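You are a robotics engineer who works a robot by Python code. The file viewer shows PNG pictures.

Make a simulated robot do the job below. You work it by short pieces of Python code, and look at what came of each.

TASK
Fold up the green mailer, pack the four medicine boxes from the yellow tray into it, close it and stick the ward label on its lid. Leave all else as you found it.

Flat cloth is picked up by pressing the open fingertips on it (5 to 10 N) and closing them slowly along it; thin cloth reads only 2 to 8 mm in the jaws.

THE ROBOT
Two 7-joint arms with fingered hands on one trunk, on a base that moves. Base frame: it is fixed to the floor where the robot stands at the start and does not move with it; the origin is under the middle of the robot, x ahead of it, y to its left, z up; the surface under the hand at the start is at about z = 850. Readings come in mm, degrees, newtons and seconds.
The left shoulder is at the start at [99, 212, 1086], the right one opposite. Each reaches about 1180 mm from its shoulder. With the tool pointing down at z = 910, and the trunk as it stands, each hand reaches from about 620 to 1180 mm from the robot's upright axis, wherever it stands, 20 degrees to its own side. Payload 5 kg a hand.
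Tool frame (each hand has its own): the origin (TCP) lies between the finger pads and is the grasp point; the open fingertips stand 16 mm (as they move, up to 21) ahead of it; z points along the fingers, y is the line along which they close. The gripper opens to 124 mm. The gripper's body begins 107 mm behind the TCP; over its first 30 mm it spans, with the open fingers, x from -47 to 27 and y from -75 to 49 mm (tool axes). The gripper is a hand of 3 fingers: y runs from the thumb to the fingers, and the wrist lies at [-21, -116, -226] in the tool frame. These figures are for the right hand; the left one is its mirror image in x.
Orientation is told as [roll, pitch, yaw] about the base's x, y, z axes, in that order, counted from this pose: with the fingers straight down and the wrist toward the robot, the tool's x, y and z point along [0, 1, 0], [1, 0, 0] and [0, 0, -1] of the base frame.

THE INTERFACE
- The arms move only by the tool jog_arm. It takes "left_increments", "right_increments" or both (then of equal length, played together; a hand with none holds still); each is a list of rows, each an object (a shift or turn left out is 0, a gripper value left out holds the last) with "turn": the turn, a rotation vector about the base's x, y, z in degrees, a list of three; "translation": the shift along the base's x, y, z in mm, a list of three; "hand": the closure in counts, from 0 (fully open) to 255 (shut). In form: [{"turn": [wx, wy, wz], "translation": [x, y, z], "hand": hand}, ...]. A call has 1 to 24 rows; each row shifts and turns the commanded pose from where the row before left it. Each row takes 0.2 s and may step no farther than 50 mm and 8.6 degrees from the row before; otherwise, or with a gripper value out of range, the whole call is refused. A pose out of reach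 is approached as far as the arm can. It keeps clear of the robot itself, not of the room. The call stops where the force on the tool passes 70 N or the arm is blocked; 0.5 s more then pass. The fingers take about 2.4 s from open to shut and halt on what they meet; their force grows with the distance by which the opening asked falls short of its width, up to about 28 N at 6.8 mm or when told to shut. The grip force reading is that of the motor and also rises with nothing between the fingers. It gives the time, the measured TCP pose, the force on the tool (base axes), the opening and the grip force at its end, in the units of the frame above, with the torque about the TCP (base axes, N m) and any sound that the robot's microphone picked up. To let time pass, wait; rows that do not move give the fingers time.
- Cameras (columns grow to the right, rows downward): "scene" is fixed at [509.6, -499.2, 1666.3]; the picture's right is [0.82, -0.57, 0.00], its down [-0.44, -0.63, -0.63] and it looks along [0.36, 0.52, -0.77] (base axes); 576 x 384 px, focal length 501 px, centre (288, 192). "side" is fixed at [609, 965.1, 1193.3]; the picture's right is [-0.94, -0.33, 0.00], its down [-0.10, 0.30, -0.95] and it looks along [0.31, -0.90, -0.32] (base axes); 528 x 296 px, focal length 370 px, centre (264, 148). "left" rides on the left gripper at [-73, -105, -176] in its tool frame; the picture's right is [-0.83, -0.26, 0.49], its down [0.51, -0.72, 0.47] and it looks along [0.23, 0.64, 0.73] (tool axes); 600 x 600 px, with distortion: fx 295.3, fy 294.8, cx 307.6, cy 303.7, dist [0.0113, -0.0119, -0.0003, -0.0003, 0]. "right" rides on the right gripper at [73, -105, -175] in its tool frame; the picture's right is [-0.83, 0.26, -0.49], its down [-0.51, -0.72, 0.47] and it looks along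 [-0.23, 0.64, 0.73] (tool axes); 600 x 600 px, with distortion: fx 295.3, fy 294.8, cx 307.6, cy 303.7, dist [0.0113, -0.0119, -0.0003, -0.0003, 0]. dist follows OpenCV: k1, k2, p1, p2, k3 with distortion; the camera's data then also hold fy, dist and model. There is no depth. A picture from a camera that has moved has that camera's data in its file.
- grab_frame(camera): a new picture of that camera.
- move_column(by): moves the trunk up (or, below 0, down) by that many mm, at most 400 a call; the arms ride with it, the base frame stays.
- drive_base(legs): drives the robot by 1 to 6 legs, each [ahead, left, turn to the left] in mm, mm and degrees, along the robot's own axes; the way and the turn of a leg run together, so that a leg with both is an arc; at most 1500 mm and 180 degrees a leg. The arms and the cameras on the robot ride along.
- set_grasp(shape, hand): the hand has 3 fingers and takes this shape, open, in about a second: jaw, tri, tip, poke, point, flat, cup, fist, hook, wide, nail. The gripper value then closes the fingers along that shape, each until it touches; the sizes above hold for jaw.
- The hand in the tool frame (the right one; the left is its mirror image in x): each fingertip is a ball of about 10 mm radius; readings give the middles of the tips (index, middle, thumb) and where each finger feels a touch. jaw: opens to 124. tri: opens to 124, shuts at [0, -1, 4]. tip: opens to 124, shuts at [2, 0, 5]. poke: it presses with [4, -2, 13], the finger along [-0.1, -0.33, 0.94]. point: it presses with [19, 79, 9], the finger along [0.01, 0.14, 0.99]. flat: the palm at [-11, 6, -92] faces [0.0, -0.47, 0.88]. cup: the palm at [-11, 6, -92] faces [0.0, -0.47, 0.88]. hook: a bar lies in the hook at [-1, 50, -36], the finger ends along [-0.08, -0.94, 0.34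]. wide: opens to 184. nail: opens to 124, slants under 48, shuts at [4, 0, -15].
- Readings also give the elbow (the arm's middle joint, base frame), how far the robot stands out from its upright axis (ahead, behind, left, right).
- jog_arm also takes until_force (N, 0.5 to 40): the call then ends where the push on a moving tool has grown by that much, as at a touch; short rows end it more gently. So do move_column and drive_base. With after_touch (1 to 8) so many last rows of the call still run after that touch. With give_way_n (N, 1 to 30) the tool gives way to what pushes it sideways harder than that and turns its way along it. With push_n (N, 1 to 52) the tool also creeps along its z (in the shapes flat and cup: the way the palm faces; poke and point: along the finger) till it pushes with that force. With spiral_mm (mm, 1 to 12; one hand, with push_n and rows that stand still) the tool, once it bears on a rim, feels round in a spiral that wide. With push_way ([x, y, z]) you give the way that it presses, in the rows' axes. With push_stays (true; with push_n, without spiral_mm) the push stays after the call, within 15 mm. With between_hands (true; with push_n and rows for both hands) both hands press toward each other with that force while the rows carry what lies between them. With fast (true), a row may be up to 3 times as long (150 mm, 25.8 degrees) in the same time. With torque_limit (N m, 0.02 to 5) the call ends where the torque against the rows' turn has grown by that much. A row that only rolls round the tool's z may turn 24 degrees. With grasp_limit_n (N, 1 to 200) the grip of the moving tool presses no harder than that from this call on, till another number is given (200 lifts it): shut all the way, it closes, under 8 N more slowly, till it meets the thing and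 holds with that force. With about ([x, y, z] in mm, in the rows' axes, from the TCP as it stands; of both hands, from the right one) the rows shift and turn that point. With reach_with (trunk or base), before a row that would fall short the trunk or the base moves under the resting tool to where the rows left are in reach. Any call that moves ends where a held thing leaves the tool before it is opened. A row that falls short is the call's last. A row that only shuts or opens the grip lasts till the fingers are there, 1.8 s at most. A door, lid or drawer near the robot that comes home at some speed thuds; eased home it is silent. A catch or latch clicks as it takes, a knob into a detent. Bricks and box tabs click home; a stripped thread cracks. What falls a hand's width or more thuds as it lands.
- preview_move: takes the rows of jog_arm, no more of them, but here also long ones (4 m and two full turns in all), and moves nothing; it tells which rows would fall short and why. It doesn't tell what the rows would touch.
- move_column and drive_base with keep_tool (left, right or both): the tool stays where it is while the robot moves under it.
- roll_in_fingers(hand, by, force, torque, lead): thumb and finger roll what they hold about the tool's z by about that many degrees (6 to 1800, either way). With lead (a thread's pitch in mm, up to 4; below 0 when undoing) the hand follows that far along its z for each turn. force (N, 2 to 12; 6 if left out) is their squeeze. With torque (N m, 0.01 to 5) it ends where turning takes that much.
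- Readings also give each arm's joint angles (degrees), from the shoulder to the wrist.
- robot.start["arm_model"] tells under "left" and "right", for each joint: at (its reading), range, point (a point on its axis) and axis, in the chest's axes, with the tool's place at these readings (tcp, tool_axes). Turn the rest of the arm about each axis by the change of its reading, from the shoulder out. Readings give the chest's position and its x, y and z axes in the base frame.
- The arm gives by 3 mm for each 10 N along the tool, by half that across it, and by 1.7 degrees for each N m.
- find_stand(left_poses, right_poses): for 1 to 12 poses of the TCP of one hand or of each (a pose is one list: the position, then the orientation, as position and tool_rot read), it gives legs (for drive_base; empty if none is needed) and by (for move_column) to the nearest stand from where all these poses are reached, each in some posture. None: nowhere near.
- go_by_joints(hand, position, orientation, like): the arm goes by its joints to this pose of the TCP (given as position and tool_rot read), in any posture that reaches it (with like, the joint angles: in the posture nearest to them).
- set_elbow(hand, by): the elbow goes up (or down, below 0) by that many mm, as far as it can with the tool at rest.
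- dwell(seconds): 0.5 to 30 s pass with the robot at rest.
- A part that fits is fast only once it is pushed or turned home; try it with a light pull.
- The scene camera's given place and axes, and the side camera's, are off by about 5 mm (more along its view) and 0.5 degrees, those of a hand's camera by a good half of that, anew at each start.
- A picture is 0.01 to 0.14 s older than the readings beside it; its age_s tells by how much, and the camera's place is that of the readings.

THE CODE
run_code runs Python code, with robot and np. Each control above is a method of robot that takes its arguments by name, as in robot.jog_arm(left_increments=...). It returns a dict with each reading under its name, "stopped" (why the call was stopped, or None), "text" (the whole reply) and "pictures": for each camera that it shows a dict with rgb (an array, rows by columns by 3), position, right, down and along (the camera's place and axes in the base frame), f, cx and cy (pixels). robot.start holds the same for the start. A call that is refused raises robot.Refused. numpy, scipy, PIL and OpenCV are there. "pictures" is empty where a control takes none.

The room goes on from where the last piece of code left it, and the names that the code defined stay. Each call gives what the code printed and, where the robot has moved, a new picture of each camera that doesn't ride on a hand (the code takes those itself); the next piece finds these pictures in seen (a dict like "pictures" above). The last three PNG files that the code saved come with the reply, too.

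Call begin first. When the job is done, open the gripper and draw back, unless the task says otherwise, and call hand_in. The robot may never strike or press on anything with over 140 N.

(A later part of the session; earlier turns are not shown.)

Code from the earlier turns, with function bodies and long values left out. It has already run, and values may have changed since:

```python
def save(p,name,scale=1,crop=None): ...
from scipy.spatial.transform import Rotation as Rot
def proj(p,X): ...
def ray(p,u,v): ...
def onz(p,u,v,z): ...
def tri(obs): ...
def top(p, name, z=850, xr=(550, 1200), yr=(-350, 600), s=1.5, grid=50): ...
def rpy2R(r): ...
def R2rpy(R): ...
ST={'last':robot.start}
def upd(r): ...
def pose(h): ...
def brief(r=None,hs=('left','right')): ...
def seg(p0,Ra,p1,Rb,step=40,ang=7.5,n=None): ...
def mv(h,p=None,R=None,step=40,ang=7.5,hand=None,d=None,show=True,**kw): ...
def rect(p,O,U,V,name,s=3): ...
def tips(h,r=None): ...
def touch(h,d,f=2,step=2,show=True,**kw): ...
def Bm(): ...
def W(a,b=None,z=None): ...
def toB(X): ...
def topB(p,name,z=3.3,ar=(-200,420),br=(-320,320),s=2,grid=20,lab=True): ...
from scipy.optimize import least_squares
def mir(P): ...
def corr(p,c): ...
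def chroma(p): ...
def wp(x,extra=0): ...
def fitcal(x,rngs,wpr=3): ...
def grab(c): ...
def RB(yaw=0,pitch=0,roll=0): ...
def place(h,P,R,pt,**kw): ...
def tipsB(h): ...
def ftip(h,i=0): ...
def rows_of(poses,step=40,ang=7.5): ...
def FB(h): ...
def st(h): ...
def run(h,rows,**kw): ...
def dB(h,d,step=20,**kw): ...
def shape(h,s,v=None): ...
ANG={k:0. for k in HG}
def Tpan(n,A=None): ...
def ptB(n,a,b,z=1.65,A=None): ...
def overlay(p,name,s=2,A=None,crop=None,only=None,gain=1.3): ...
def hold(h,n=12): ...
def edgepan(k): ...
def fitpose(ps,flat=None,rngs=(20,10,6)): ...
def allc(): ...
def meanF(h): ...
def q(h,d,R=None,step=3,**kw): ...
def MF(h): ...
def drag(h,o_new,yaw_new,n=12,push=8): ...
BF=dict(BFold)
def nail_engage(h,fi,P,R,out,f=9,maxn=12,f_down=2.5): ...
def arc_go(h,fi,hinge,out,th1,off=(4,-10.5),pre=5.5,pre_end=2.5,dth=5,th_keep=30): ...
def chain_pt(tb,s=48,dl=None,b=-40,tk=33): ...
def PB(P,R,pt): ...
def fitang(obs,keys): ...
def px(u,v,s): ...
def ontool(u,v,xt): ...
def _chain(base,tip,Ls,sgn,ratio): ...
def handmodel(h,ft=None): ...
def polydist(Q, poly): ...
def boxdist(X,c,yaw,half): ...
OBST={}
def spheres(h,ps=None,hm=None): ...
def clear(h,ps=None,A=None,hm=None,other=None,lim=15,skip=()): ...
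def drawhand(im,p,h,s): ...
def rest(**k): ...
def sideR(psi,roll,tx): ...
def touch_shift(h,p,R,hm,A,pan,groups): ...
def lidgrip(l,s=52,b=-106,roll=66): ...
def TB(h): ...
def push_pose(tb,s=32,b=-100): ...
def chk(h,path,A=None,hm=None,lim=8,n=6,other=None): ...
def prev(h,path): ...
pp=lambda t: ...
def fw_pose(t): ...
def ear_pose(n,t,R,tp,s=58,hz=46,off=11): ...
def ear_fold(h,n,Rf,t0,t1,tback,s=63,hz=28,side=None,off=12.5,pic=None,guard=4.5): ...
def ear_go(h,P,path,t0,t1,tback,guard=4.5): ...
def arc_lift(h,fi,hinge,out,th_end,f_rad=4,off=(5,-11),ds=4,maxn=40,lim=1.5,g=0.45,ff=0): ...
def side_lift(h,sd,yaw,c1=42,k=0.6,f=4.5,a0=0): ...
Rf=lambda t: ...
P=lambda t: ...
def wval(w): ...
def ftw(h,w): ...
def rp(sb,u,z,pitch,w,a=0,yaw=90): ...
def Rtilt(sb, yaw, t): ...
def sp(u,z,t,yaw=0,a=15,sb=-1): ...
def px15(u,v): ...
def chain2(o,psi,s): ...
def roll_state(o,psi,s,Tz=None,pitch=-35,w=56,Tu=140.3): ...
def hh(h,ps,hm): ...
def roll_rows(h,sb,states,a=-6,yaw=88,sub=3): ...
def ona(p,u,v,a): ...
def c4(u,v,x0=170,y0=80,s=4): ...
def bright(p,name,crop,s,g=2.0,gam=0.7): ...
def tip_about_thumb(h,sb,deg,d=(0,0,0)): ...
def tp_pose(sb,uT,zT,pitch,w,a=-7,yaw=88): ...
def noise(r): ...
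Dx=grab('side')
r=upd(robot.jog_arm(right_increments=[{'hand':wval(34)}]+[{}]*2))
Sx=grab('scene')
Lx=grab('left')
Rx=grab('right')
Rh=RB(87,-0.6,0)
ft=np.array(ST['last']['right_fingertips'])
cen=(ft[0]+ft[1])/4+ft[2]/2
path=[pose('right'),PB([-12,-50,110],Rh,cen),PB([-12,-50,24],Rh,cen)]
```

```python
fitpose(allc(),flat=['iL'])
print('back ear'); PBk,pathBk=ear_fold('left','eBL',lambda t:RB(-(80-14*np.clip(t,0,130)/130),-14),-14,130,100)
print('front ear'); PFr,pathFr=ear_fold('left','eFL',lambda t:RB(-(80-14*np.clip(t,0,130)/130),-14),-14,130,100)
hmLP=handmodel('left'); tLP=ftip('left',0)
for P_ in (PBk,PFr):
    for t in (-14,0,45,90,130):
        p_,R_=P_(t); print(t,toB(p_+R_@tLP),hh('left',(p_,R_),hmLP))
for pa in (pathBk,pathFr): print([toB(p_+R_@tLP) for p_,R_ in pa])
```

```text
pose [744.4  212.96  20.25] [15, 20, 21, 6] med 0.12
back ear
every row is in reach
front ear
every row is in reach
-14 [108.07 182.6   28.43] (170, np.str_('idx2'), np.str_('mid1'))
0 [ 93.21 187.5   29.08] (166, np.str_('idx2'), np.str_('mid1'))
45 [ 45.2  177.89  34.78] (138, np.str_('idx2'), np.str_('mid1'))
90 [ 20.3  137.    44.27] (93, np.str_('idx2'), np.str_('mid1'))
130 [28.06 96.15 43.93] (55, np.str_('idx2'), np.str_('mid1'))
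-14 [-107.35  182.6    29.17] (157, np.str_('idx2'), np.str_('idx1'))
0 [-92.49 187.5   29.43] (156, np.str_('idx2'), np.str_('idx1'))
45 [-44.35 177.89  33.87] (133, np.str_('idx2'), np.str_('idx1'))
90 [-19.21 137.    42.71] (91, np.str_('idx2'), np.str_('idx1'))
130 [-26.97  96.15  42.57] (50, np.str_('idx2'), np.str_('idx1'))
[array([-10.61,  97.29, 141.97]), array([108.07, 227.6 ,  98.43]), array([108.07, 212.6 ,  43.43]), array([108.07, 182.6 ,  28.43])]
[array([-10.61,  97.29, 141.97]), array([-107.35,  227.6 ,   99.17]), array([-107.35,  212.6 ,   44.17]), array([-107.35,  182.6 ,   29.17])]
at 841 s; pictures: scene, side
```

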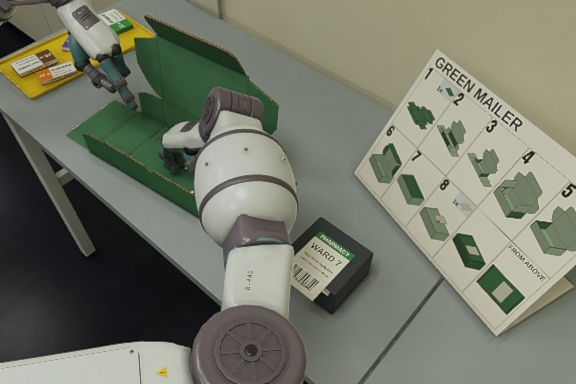

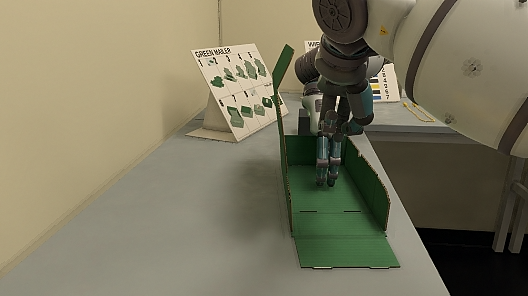

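```python
PBk,pathBk=ear_fold('left','eBL',lambda t:RB(-(80-14*np.clip(t,0,130)/130),-14),-14,132,80)
ear_go('left',PBk,pathBk,-14,132,80)
st('left'); st('right')
Sx=grab('scene'); Lx=grab('left'); Rx=grab('right'); A=rest(eBL=92)
overlay(Sx,'s.png',3,A=A,crop=(30,30,330,230)); overlay(Lx,'l.png',1.5,A=A); overlay(Rx,'r.png',1.5,A=A)
```

```text
every row is in reach
L tips [[111.3, 183.6, 26.6], [124.4, 288.1, 72.8], [97.1, 229.4, 49.4]] F [0.1 0.4 1.1] w 119.1 g 0.0  ['right_touch: [[13.5, 53.4, 14.9], [-10.0, 48.1, 15.6], [4.3, -61.0, 14.8]]']
15 [ 0.7 -0.8 -0.2] None
44 [ 0.7  0.9 -0.5] None
74 [-0.   0.9 -0.1] None
103 [-0.6  0.2  0.7] None
132 [-0.7  1.4  0.1] None
L tips [[24.9, 148.4, 41.6], [23.9, 254.2, 87.4], [5.4, 191.9, 64.5]] F [ 0.5 -0.5  0.7] w 119.0 g 0.2  ['right_touch: [[13.9, 54.8, 15.1], [-9.3, 48.8, 15.5], [4.8, -61.0, 14.8]]']
L tips [[24.9, 148.4, 41.6], [23.9, 254.2, 87.4], [5.4, 191.9, 64.5]] F [ 0.5 -0.5  0.7] w 119.0 g 0.2  ['right_touch: [[13.9, 54.8, 15.1], [-9.3, 48.8, 15.5], [4.8, -61.0, 14.8]]']
R tips [[-19.4, 5.5, 13.0], [2.4, 3.9, 13.4], [-19.2, -99.0, 13.9]] F [-1.  -0.3 24.6] w 81.4 g 0.8  ['right_touch: [[13.9, 54.8, 15.1], [-9.3, 48.8, 15.5], [4.8, -61.0, 14.8]]']
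at 857 s; pictures: scene, side, s.png, l.png, r.png
```

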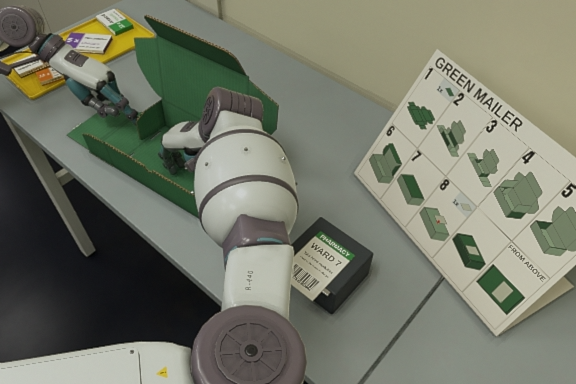

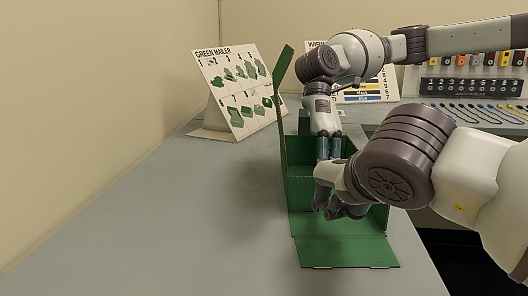

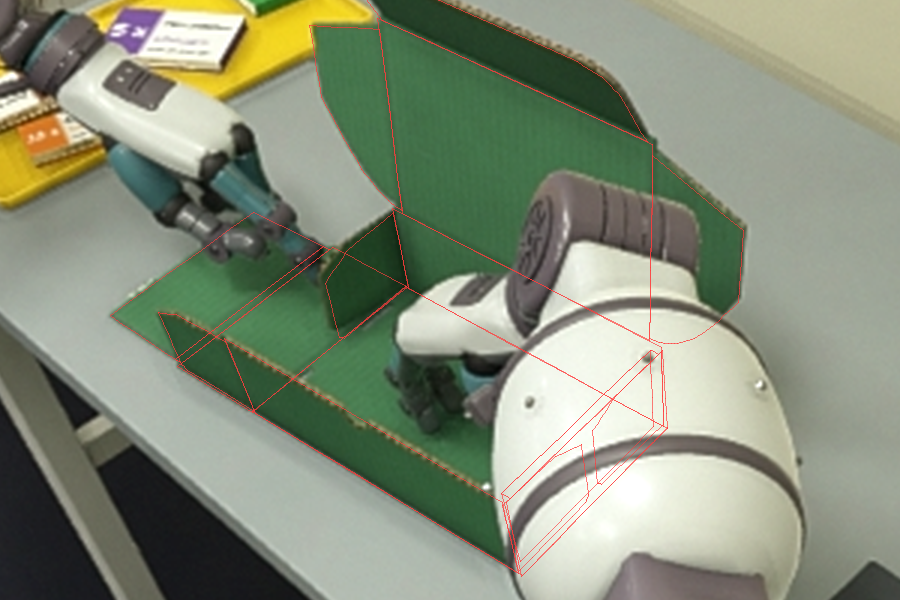

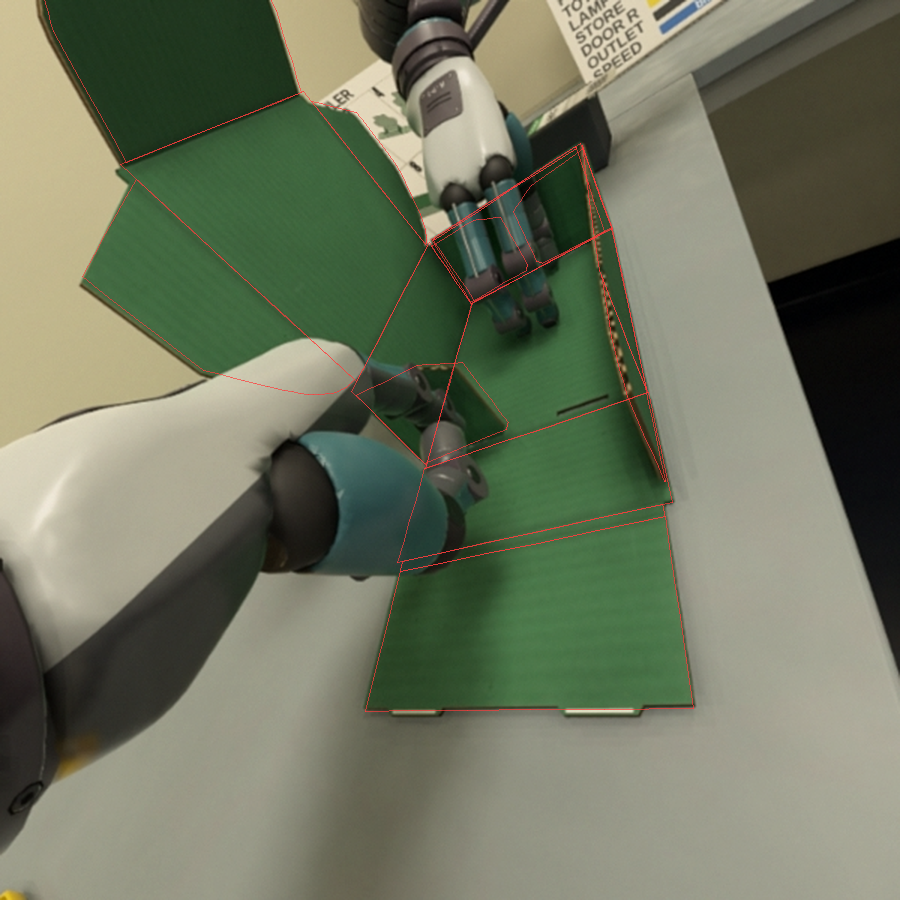

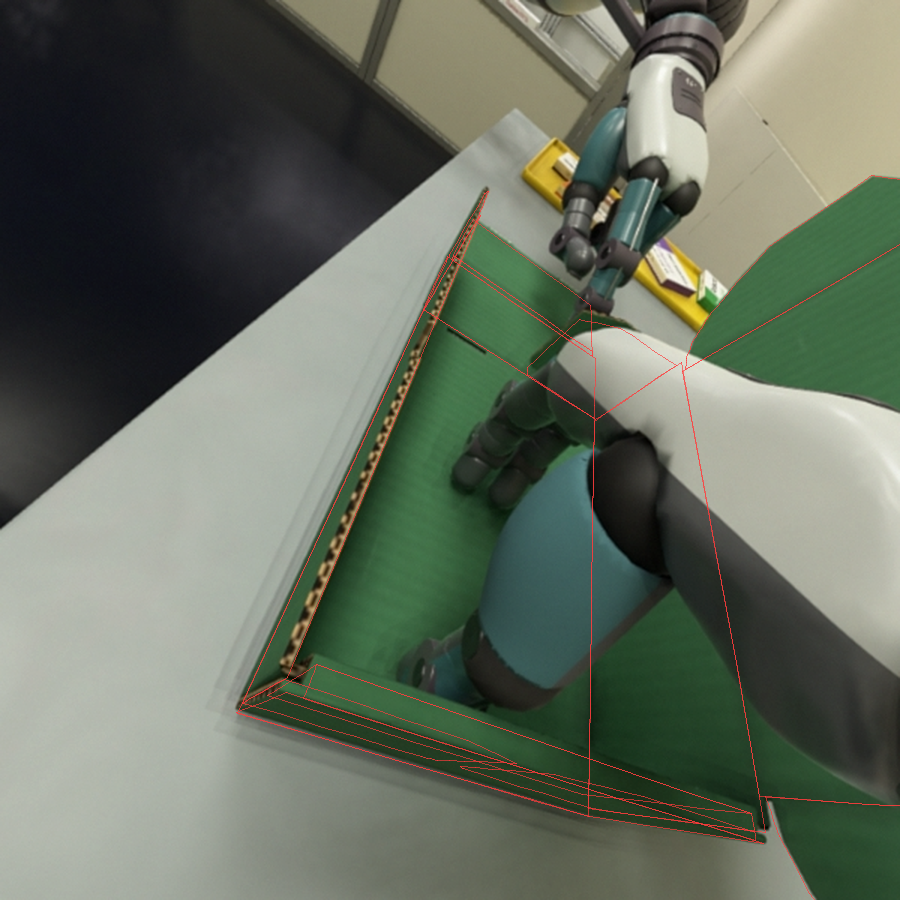

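```python
ps=[pose('left')]+[PBk(t) for t in list(np.linspace(85,140,10))]
r=run('left',rows_of(ps)+[{}]*2,until_force=5); print(MF('left'),r['stopped'])
run('left',rows_of([pose('left')]+[PBk(t) for t in np.linspace(135,78,8)]))
ANG['eBL']=94
dB('left',[0,15,85],step=20)
PFr,pathFr=ear_fold('left','eFL',lambda t:RB(-(80-14*np.clip(t,0,130)/130),-14),-14,138,80)
for t in (90,110,125,138):
    print(t,clear('left',PFr(t),rest(eFL=t),hmLP,lim=10),hh('left',PFr(t),hmLP))
Sx=grab('scene'); overlay(Sx,'s.png',3,crop=(30,30,330,230))
```

```text
[-0.28  0.81  0.62] None
L tips [[24.1, 164.7, 126.4], [23.8, 270.2, 172.2], [5.0, 208.1, 149.0]] F [0.7 0.3 0.3] w 0.0 g 0.1  ['right_touch: [[14.1, 54.5, 14.5], [-9.7, 48.9, 16.5], [5.1, -60.9, 15.3]]']
every row is in reach
90 {('idx2', 'eFL'): -4.0, ('idx3', 'eFL'): -3.0} (85, np.str_('idx2'), np.str_('idx1'))
110 {('idx2', 'eFL'): -2.0, ('idx3', 'eFL'): -1.0} (64, np.str_('idx2'), np.str_('idx1'))
125 {('idx2', 'eFL'): -1.0, ('idx3', 'eFL'): -0.0} (50, np.str_('idx2'), np.str_('idx1'))
138 {('idx2', 'eFL'): -0.0, ('idx3', 'eFL'): 1.0} (38, np.str_('idx2'), np.str_('idx1'))
at 863 s; pictures: scene, side, s.png
```

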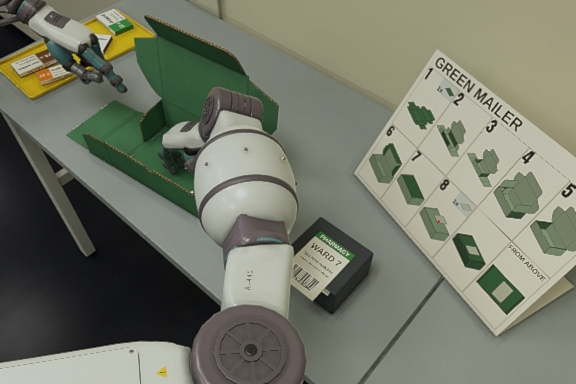

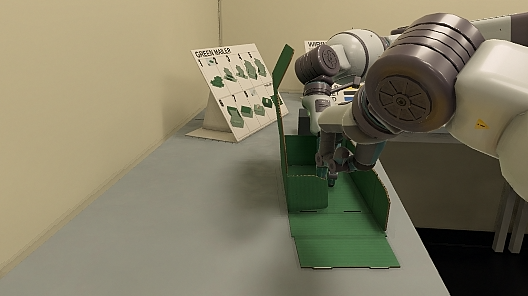

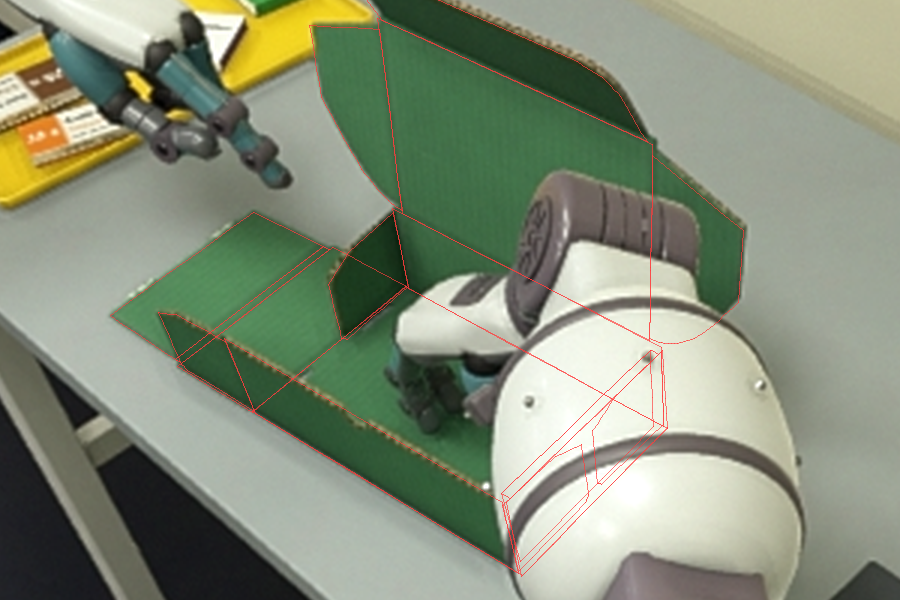

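```python
ANG['eBL']=93
ear_go('left',PFr,pathFr,-14,137,78)
st('right')
Sx=grab('scene'); Lx=grab('left'); Rx=grab('right'); A=rest(eFL=93)
overlay(Sx,'s.png',3,A=A,crop=(30,30,330,230)); overlay(Lx,'l.png',1.5,A=A); overlay(Rx,'r.png',1.5,A=A)
```

```text
L tips [[-105.9, 181.7, 28.8], [-90.7, 286.0, 74.7], [-118.4, 227.4, 51.4]] F [ 0.6  1.  -0.1] w 0.0 g 0.0  ['right_touch: [[12.9, 54.7, 15.2], [-9.9, 50.4, 15.9], [5.1, -61.9, 15.4]]']
16 [-2.   0.4  0.6] None
46 [-0.6  0.5 -0.7] None
77 [ 0.6  0.3 -0.2] None
107 [-0.8  0.3  1. ] None
137 [0.2 0.  0. ] None
L tips [[-20.8, 148.1, 41.1], [-21.3, 253.6, 87.0], [-40.0, 191.5, 63.7]] F [ 0.1  0.3 -0.9] w 118.8 g 0.2  ['right_touch: [[13.0, 55.1, 15.0], [-9.1, 49.9, 16.8], [5.3, -60.5, 15.4]]']
R tips [[-20.3, 6.1, 12.7], [2.3, 3.8, 13.4], [-19.5, -99.1, 13.9]] F [ 0.3 -1.  25.8] w 81.4 g 0.5  ['right_touch: [[13.0, 55.1, 15.0], [-9.1, 49.9, 16.8], [5.3, -60.5, 15.4]]']
at 878 s; pictures: scene, side, s.png, l.png, r.png
```

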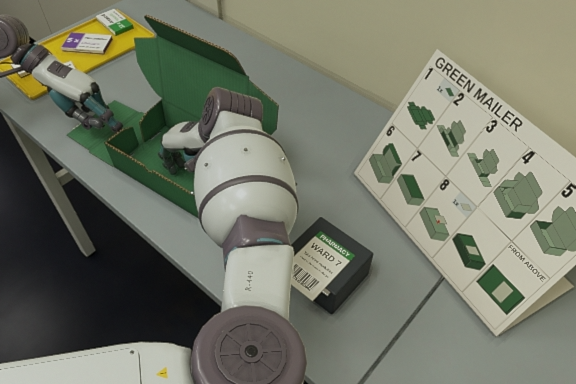

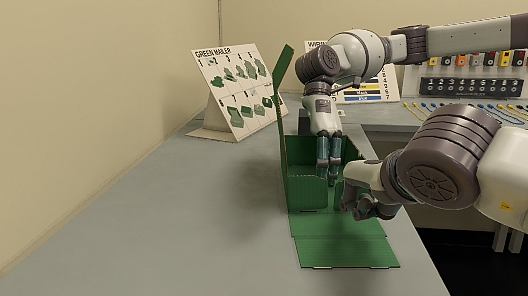

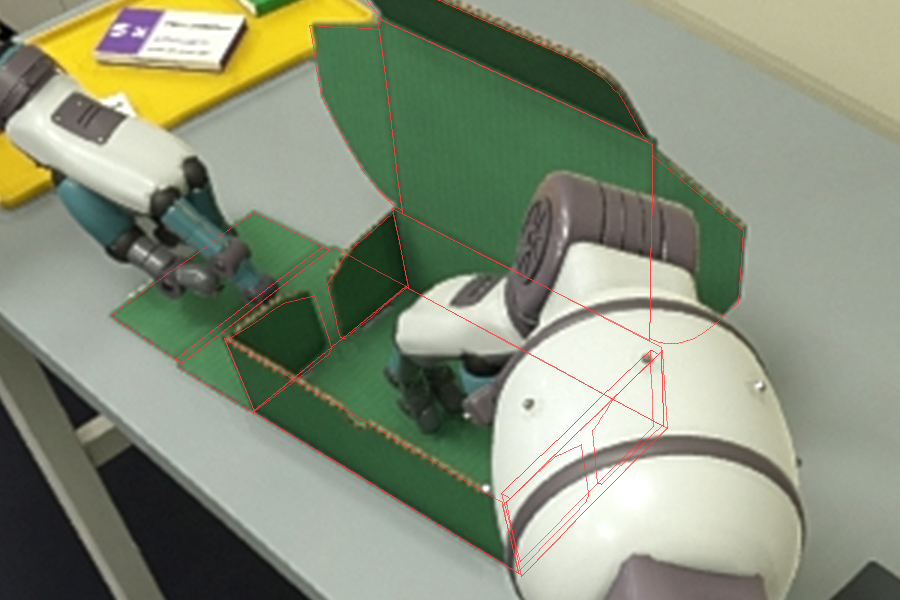

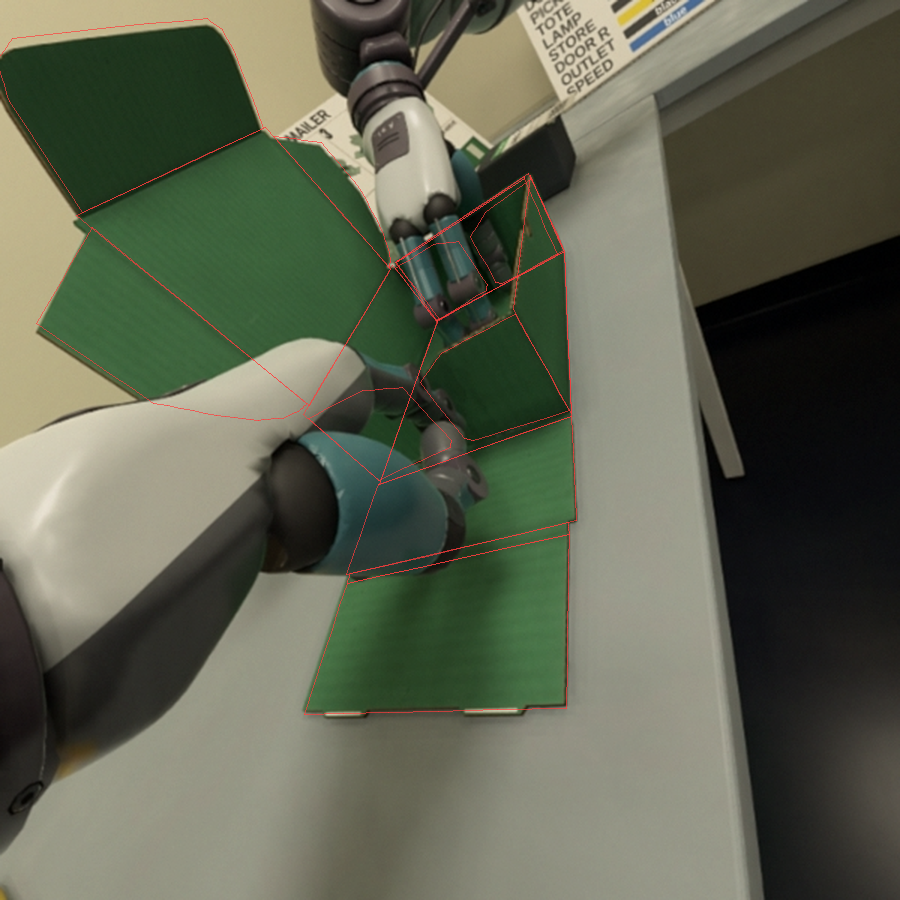

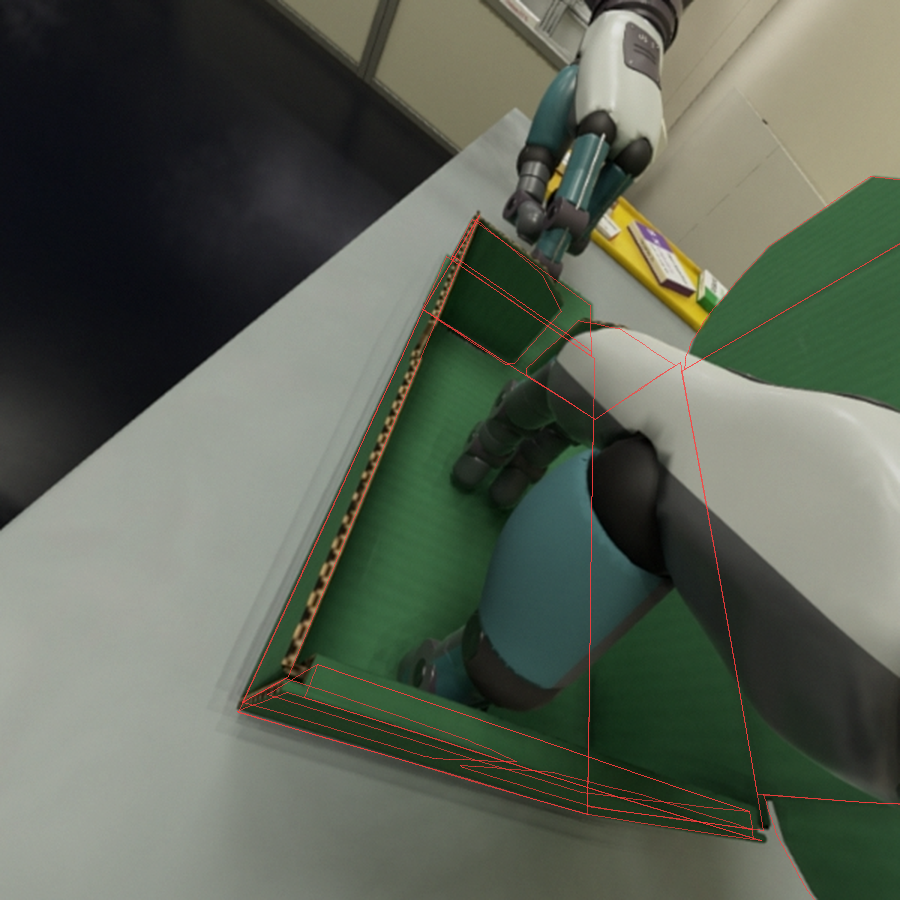

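```python
ANG['eFL']=91
dB('left',[10,90,50],step=25)
shape('left','nail',151); st('left'); print(ST['last']['left_fingertips'])
tpL=ftip('left',2)
ps=PB([0,303,45],RB(-88,-7),tpL)
print(clear('left',ps),clear('left',PB([0,303,14],RB(-88,-7),tpL),lim=10)); prev('left',[pose('left'),ps])
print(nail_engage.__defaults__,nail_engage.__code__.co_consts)
mv('left',*ps,step=20,show=False)
fitpose(allc(),flat=['iL'])
side_lift('left','L',-88)
Sx=grab('scene'); Lx=grab('left'); A=rest(oL=42,sL=25,iL=25)
overlay(Sx,'s.png',3,A=A,crop=(0,0,300,200)); overlay(Lx,'l.png',1.5,A=A)
```

```text
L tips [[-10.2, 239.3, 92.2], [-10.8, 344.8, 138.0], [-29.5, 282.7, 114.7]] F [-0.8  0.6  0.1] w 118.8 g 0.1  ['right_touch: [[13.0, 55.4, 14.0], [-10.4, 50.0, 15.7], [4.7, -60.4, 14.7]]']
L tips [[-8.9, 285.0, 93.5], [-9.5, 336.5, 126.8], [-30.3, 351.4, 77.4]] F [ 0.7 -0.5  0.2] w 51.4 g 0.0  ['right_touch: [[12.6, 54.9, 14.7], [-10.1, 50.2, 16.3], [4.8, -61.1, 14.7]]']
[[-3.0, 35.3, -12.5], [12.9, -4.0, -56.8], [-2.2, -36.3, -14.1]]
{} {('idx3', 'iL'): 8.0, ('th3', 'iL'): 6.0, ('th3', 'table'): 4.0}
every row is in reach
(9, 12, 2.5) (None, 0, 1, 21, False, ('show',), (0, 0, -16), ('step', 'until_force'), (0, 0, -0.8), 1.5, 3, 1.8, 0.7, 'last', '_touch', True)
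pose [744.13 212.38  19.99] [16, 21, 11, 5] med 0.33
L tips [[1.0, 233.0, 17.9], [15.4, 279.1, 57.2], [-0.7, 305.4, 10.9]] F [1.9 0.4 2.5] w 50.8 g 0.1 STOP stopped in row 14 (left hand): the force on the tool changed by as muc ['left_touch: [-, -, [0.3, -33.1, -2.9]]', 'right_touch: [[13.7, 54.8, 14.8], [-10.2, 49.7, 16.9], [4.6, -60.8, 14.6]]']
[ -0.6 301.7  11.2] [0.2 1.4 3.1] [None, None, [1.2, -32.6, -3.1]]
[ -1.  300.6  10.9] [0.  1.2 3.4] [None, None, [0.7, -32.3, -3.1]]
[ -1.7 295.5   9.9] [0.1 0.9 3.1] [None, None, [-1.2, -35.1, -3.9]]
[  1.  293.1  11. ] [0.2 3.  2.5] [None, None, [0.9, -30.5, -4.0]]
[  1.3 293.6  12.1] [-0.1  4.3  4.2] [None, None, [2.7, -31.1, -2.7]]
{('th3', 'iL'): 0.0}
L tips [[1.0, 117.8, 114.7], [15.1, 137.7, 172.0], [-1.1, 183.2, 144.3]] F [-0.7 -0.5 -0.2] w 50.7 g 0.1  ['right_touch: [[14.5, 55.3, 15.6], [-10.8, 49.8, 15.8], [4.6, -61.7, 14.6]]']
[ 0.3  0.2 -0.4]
at 898 s; pictures: scene, side, s.png, l.png
```

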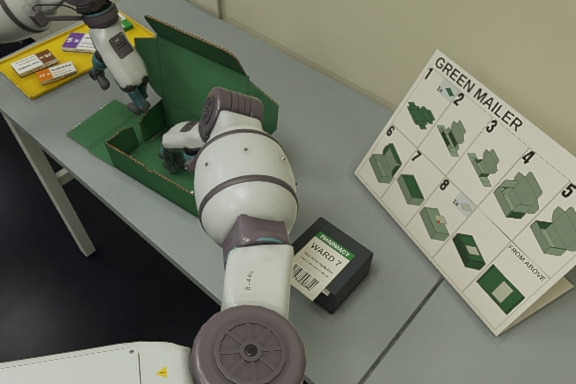

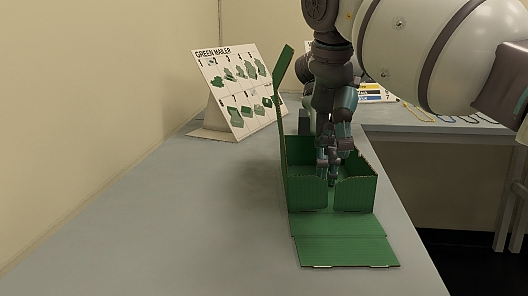

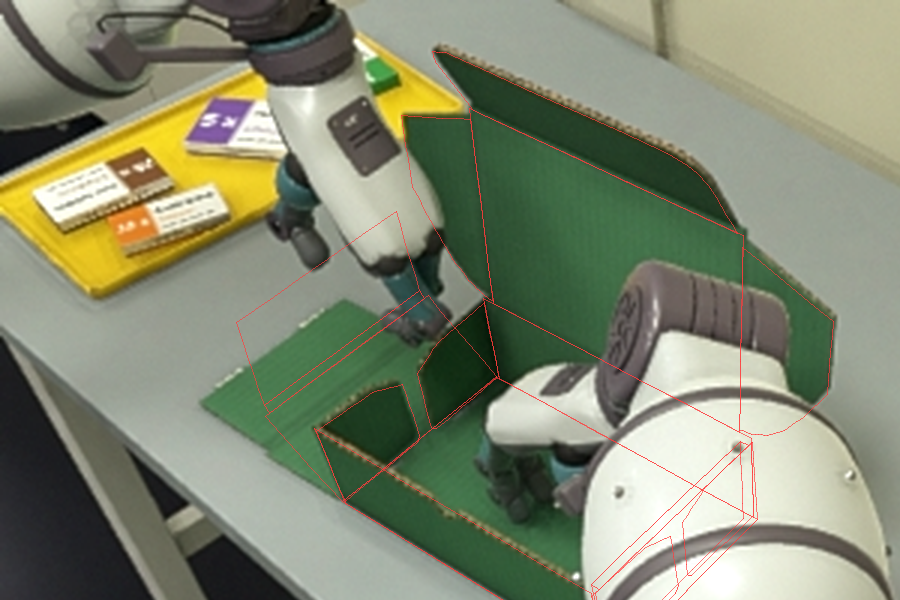

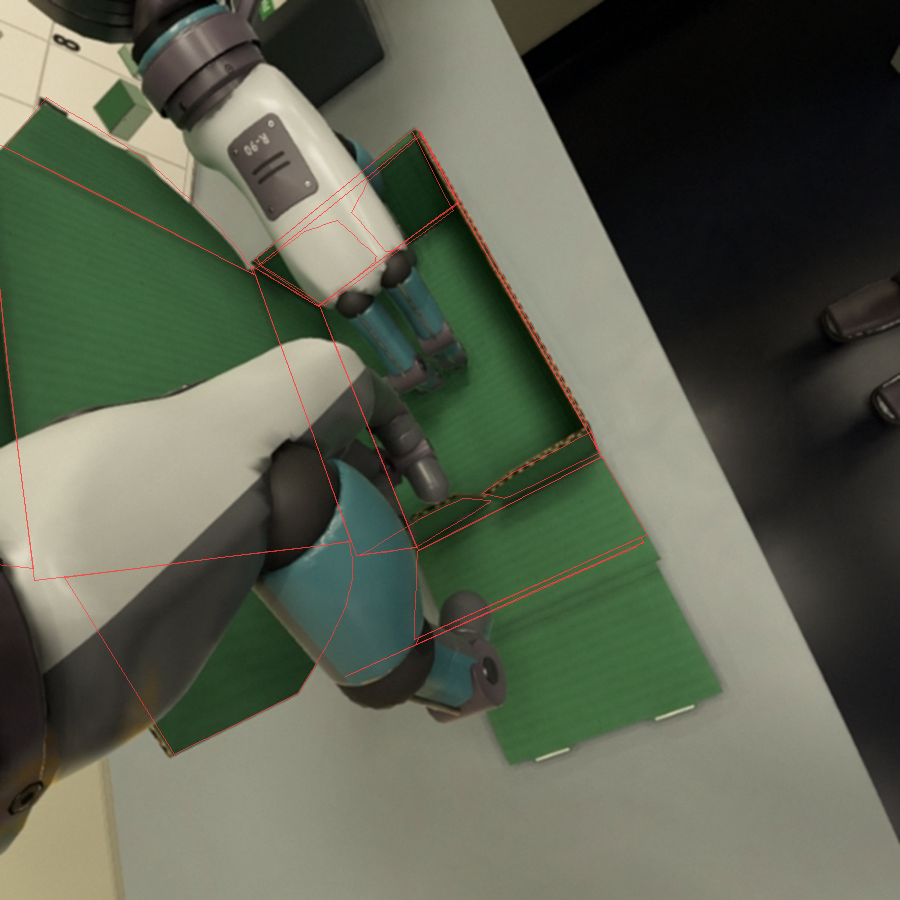

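```python
mv('left',*PB([0,303,60],RB(-88,-7),tpL),step=20,show=False)
Dx=grab('side'); overlay(Dx,'d.png',6,crop=(270,190,420,280))
nail_engage('left',2,[0,303],RB(-88,-7),[0,1,0],f=5.5)
p0L,R0L=pose('left'); ntL=p0L+R0L@(tpL+[0,5,11]); print(toB(ntL))
def E(t,k=0.6): return ptB('iL',0,288,1.65,rest(oL=t,sL=k*t,iL=k*t))
print([ (t,E(t)) for t in (0,2,4,8,12,20,30,42)])
Lx=grab('left'); bright(Lx,'l.png',(230,340,430,500),5,g=1.3)
```

```text
L tips [[3.5, 229.5, 17.8], [17.5, 275.6, 57.3], [-0.1, 301.1, 11.0]] F [0.6 0.6 1.4] w 50.8 g 0.0 STOP stopped in row 13 (left hand): the force on the tool changed by as muc ['left_touch: [-, -, [0.0, -34.3, -2.9]]', 'right_touch: [[13.5, 55.4, 15.0], [-10.1, 49.2, 15.5], [4.1, -61.2, 14.7]]']
[  0.7 301.   12. ] [0.4 1.  3.2] [None, None, [-0.6, -35.5, -4.3]]
[  1.  297.4   9.4] [0.2 0.8 1.6] [None, None, [-1.1, -34.3, -3.2]]
[ -0.4 295.2  10.7] [-0.   1.4  3.6] [None, None, [1.1, -32.1, -3.4]]
[  1.6 294.5  10.8] [0.1 5.1 4.4] [None, None, [-0.9, -31.3, -4.3]]
[  1.44 288.17   0.67]
[(0, array([  0.  , 288.  ,   1.65])), (2, array([  0.  , 287.72,  10.51])), (4, array([  0.  , 286.89,  19.34])), (8, array([  0.  , 283.57,  36.72])), (12, array([  0.  , 278.11,  53.5 ])), (20, array([  0.  , 261.26,  84.13])), (30, array([  0.  , 230.9 , 114.41])), (42, array([  0. , 185.8, 135.4]))]
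at 908 s; pictures: scene, side, d.png, l.png
```

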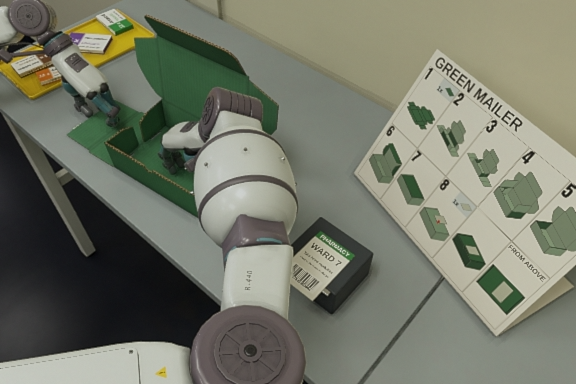

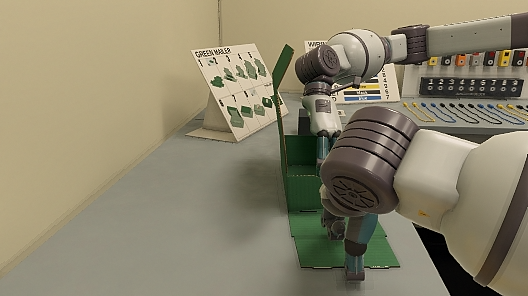

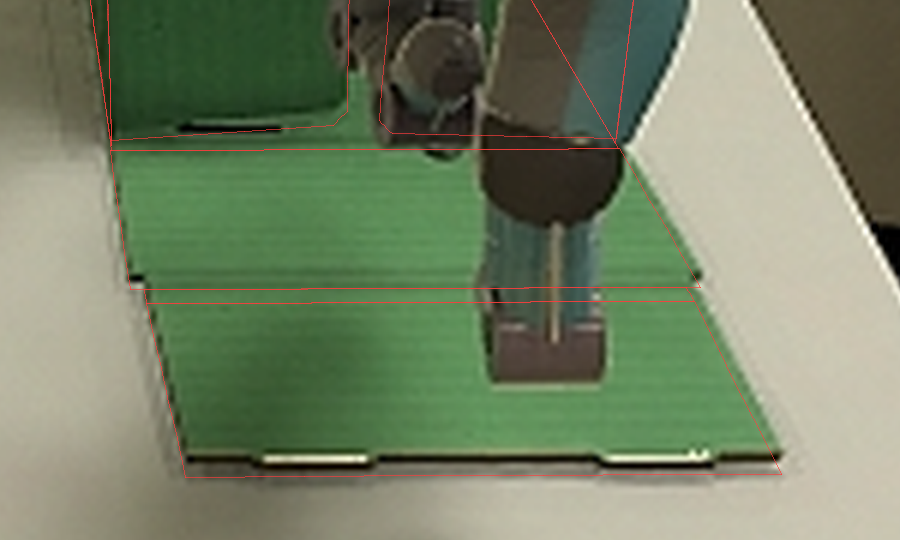

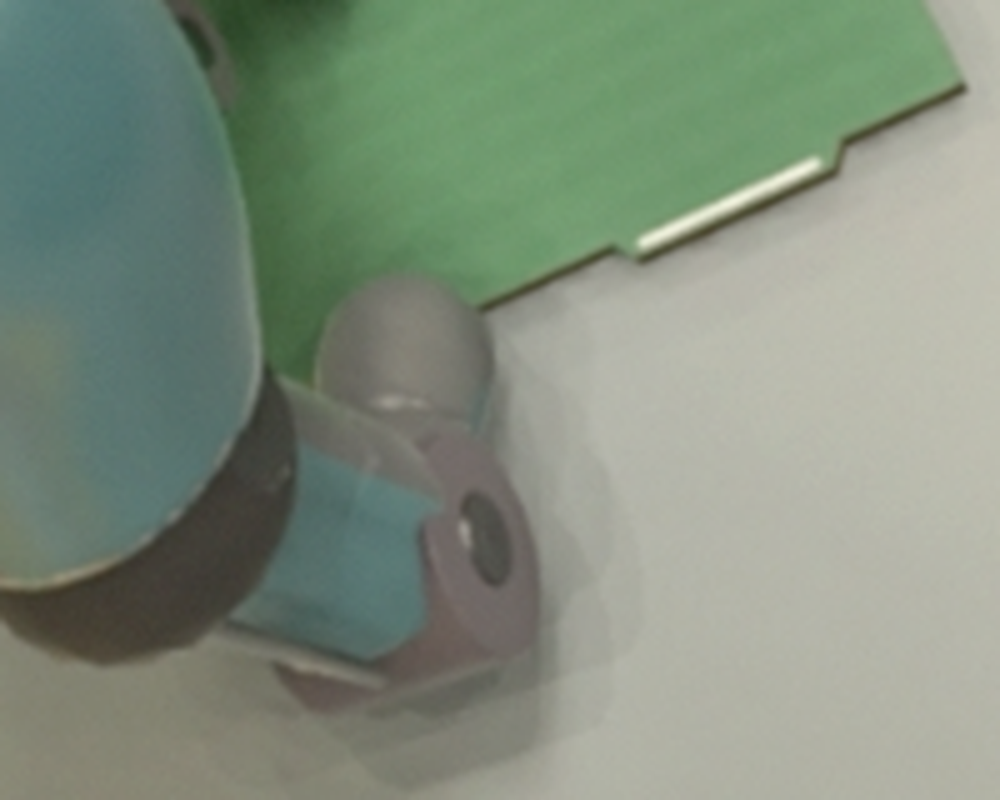

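```python
def lift_ps(ts,k=1.4,bias=1.5):
    ps=[]
    for t in ts:
        R_=Rot.from_rotvec(Bm()[:,0]*(-1)*(-1)*0.33*t*(1+2*k),degrees=True).as_matrix()@R0L
        d=E(t,k)-E(0,k)+np.array([0,-bias*min(1,t/2),1.2*(t>0)])
        ps.append((ntL+Bm()@d-R_@(tpL+[0,5,11]),R_))
    return ps
ps=lift_ps(np.linspace(0,10,9)); print(Bm().T@ps[-1][1][:,2],toB(ps[-1][0]+ps[-1][1]@(tpL+[0,5,11])))
r=run('left',rows_of(ps)+[{}]*3); st('left'); print(MF('left'))
Sx=grab('scene'); Lx=grab('left'); A=rest(oL=10,sL=14,iL=14)
overlay(Sx,'s.png',3,A=A,crop=(0,0,300,200)); overlay(Lx,'l.png',1.5,A=A)
```

```text
[ 0.01  0.1  -0.99] [  1.44 269.07  64.3 ]
L tips [[2.9, 197.5, 64.3], [17.1, 233.7, 112.9], [0.9, 268.3, 74.1]] F [-0.1 -0.3  0. ] w 50.5 g 0.2  ['right_touch: [[13.1, 55.0, 14.8], [-10.6, 49.5, 14.9], [4.7, -62.0, 14.9]]']
[-0.02  1.07  0.49]
at 911 s; pictures: scene, side, s.png, l.png
```

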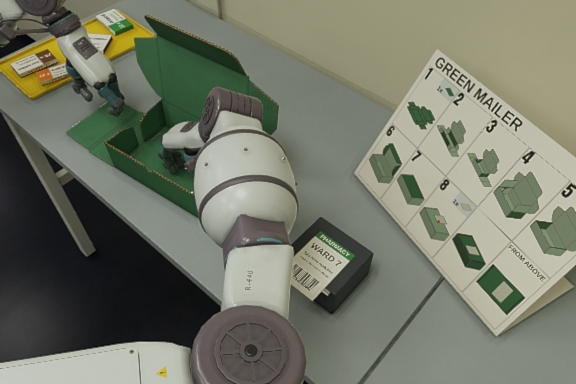

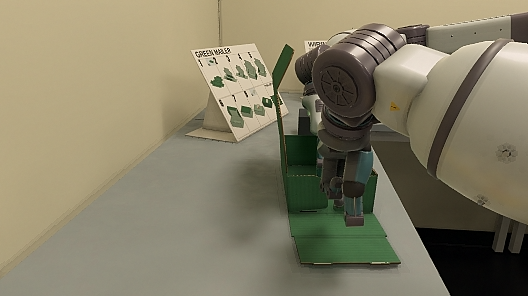

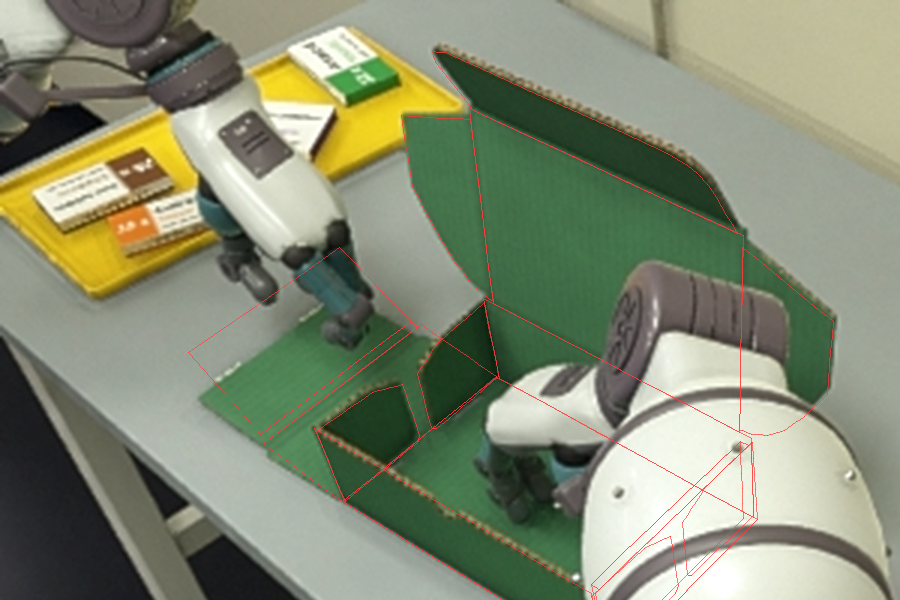

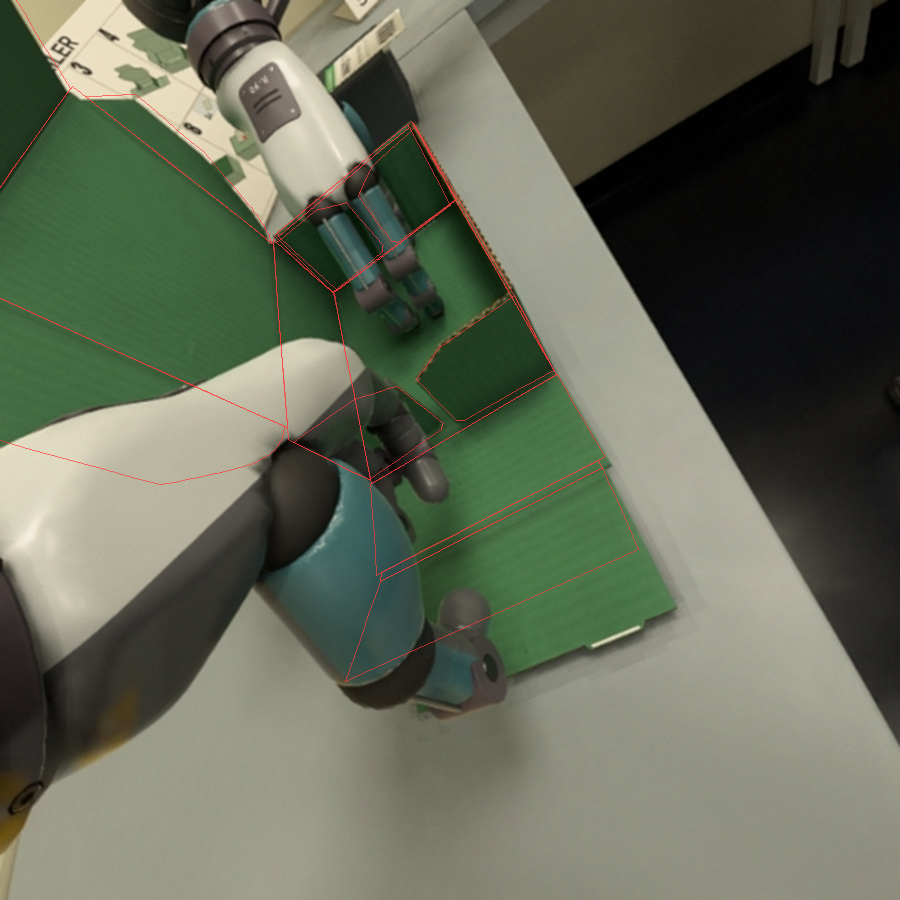

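```python
Dx=grab('side')
obs=[(Lx,*px15(677,607),'iL',-73,289.5),(Lx,*px15(612,466),'oL',-80,206.5),(Sx,*px(199,400,3),'iL',-73,289.5)]
A0=dict(ANG)
def fit2(obs,sd='L'):
    def f(x):
        A=rest(**{'o'+sd:x[0],'s'+sd:x[1]/2,'i'+sd:x[1]/2}); e=[]
        for p,u,v,n,a,b in obs:
            uv=np.array(proj(p,W(ptB(n,a,b,1.65,A)))).ravel()[:2]; e+=list(uv-[u,v])
        return e
    s=least_squares(f,[ANG['o'+sd],2*ANG['s'+sd]+1.]); print(s.x,np.round(s.fun,1))
    ANG.update({'o'+sd:s.x[0],'s'+sd:s.x[1]/2,'i'+sd:s.x[1]/2}); print(ptB('i'+sd,0,289.5*(1 if sd=='L' else -1)))
fit2(obs)
overlay(Dx,'d.png',6,crop=(270,190,420,280)); overlay(Lx,'l.png',3,crop=(200,260,500,500))
```

```text
[0.08 7.57] [-0.9  2.  -0.6  1.1 -0.6 -1.5]
[  0.   288.81  12.36]
at 911 s; pictures: d.png, l.png
```

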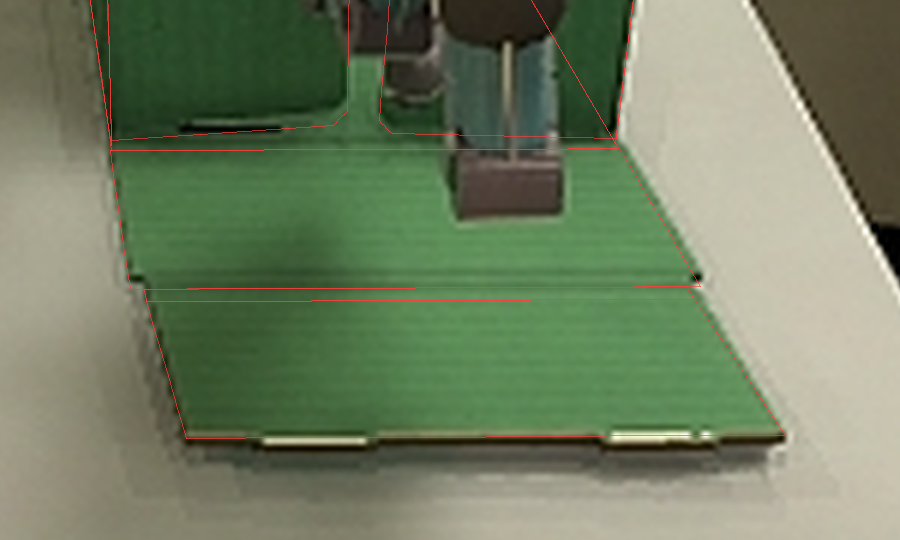

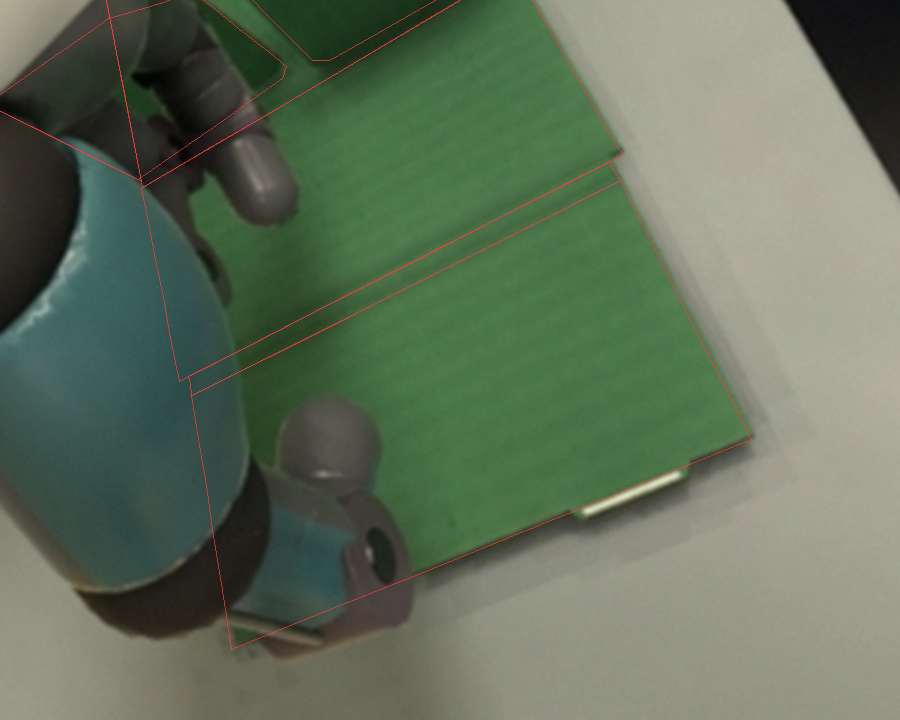

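```python
Rn_=RB(-88,-10)
mv('left',*PB([0,306,74],Rn_,tpL),step=20,show=False)
mv('left',*PB([0,306,20],Rn_,tpL),step=12,show=False)
dB('left',[0,0,-12],step=1.5,until_force=2.5); q('left',[0,0,0.8]); print(MF('left'))
dB('left',[0,-14,0],step=1.5,until_force=2.5); print(MF('left'),ST['last']['left_touch'])
c0=tipsB('left')[2]; e0=ptB('iL',0,289.5)
def arcpt(t): return np.array([0,209+80.5*np.cos(np.radians(t)),1.65+80.5*np.sin(np.radians(t))])
ts=np.linspace(7.6,45,21)
ps=[pose('left')]; p00,R00=pose('left')
for t in ts[1:]: ps.append((p00+Bm()@(arcpt(t)-arcpt(7.6)),R00))
way=list(map(float,Bm()@[0,-1,0]))
r=run('left',rows_of(ps)+[{}]*2,push_n=2.5,push_way=way); st('left'); print(MF('left'),noise(r))
Sx=grab('scene'); Lx=grab('left'); A=rest(oL=0,sL=23,iL=23)
overlay(Sx,'s.png',3,A=A,crop=(0,0,300,200)); overlay(Lx,'l.png',1.5,A=A)
```

```text
L tips [[0.2, 233.7, 22.2], [14.2, 281.8, 59.3], [-1.3, 304.7, 11.4]] F [-0.4  0.8  1.1] w 50.5 g 0.1 STOP stopped in row 8 (left hand): the force on the tool changed by as much ['right_touch: [[14.4, 55.3, 15.0], [-9.8, 50.8, 15.0], [5.0, -60.6, 15.0]]']
[0.27 0.25 0.13]
L tips [[0.8, 222.6, 21.3], [14.7, 270.6, 58.4], [-1.9, 294.8, 11.2]] F [0.2 3.  0.8] w 50.7 g 0.0 STOP stopped in row 10 (left hand): the force on the tool changed by as muc ['left_touch: [-, -, [-4.0, -30.2, -9.5]]', 'right_touch: [[14.2, 55.2, 15.2], [-9.5, 50.0, 15.8], [4.5, -61.5, 15.1]]']
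[0.24 3.   0.8 ] [None, None, [-4.0, -30.2, -9.5]]
L tips [[1.3, 211.5, 66.7], [15.3, 259.6, 103.8], [-1.2, 283.7, 56.6]] F [0.3 3.4 0.9] w 50.7 g 0.1  ['left_touch: [-, -, [-2.8, -29.3, -7.9]]', 'right_touch: [[13.6, 55.0, 15.7], [-10.2, 50.1, 15.7], [5.2, -60.4, 15.2]]']
[-0.    2.66  0.77] []
at 924 s; pictures: scene, side, s.png, l.png
```

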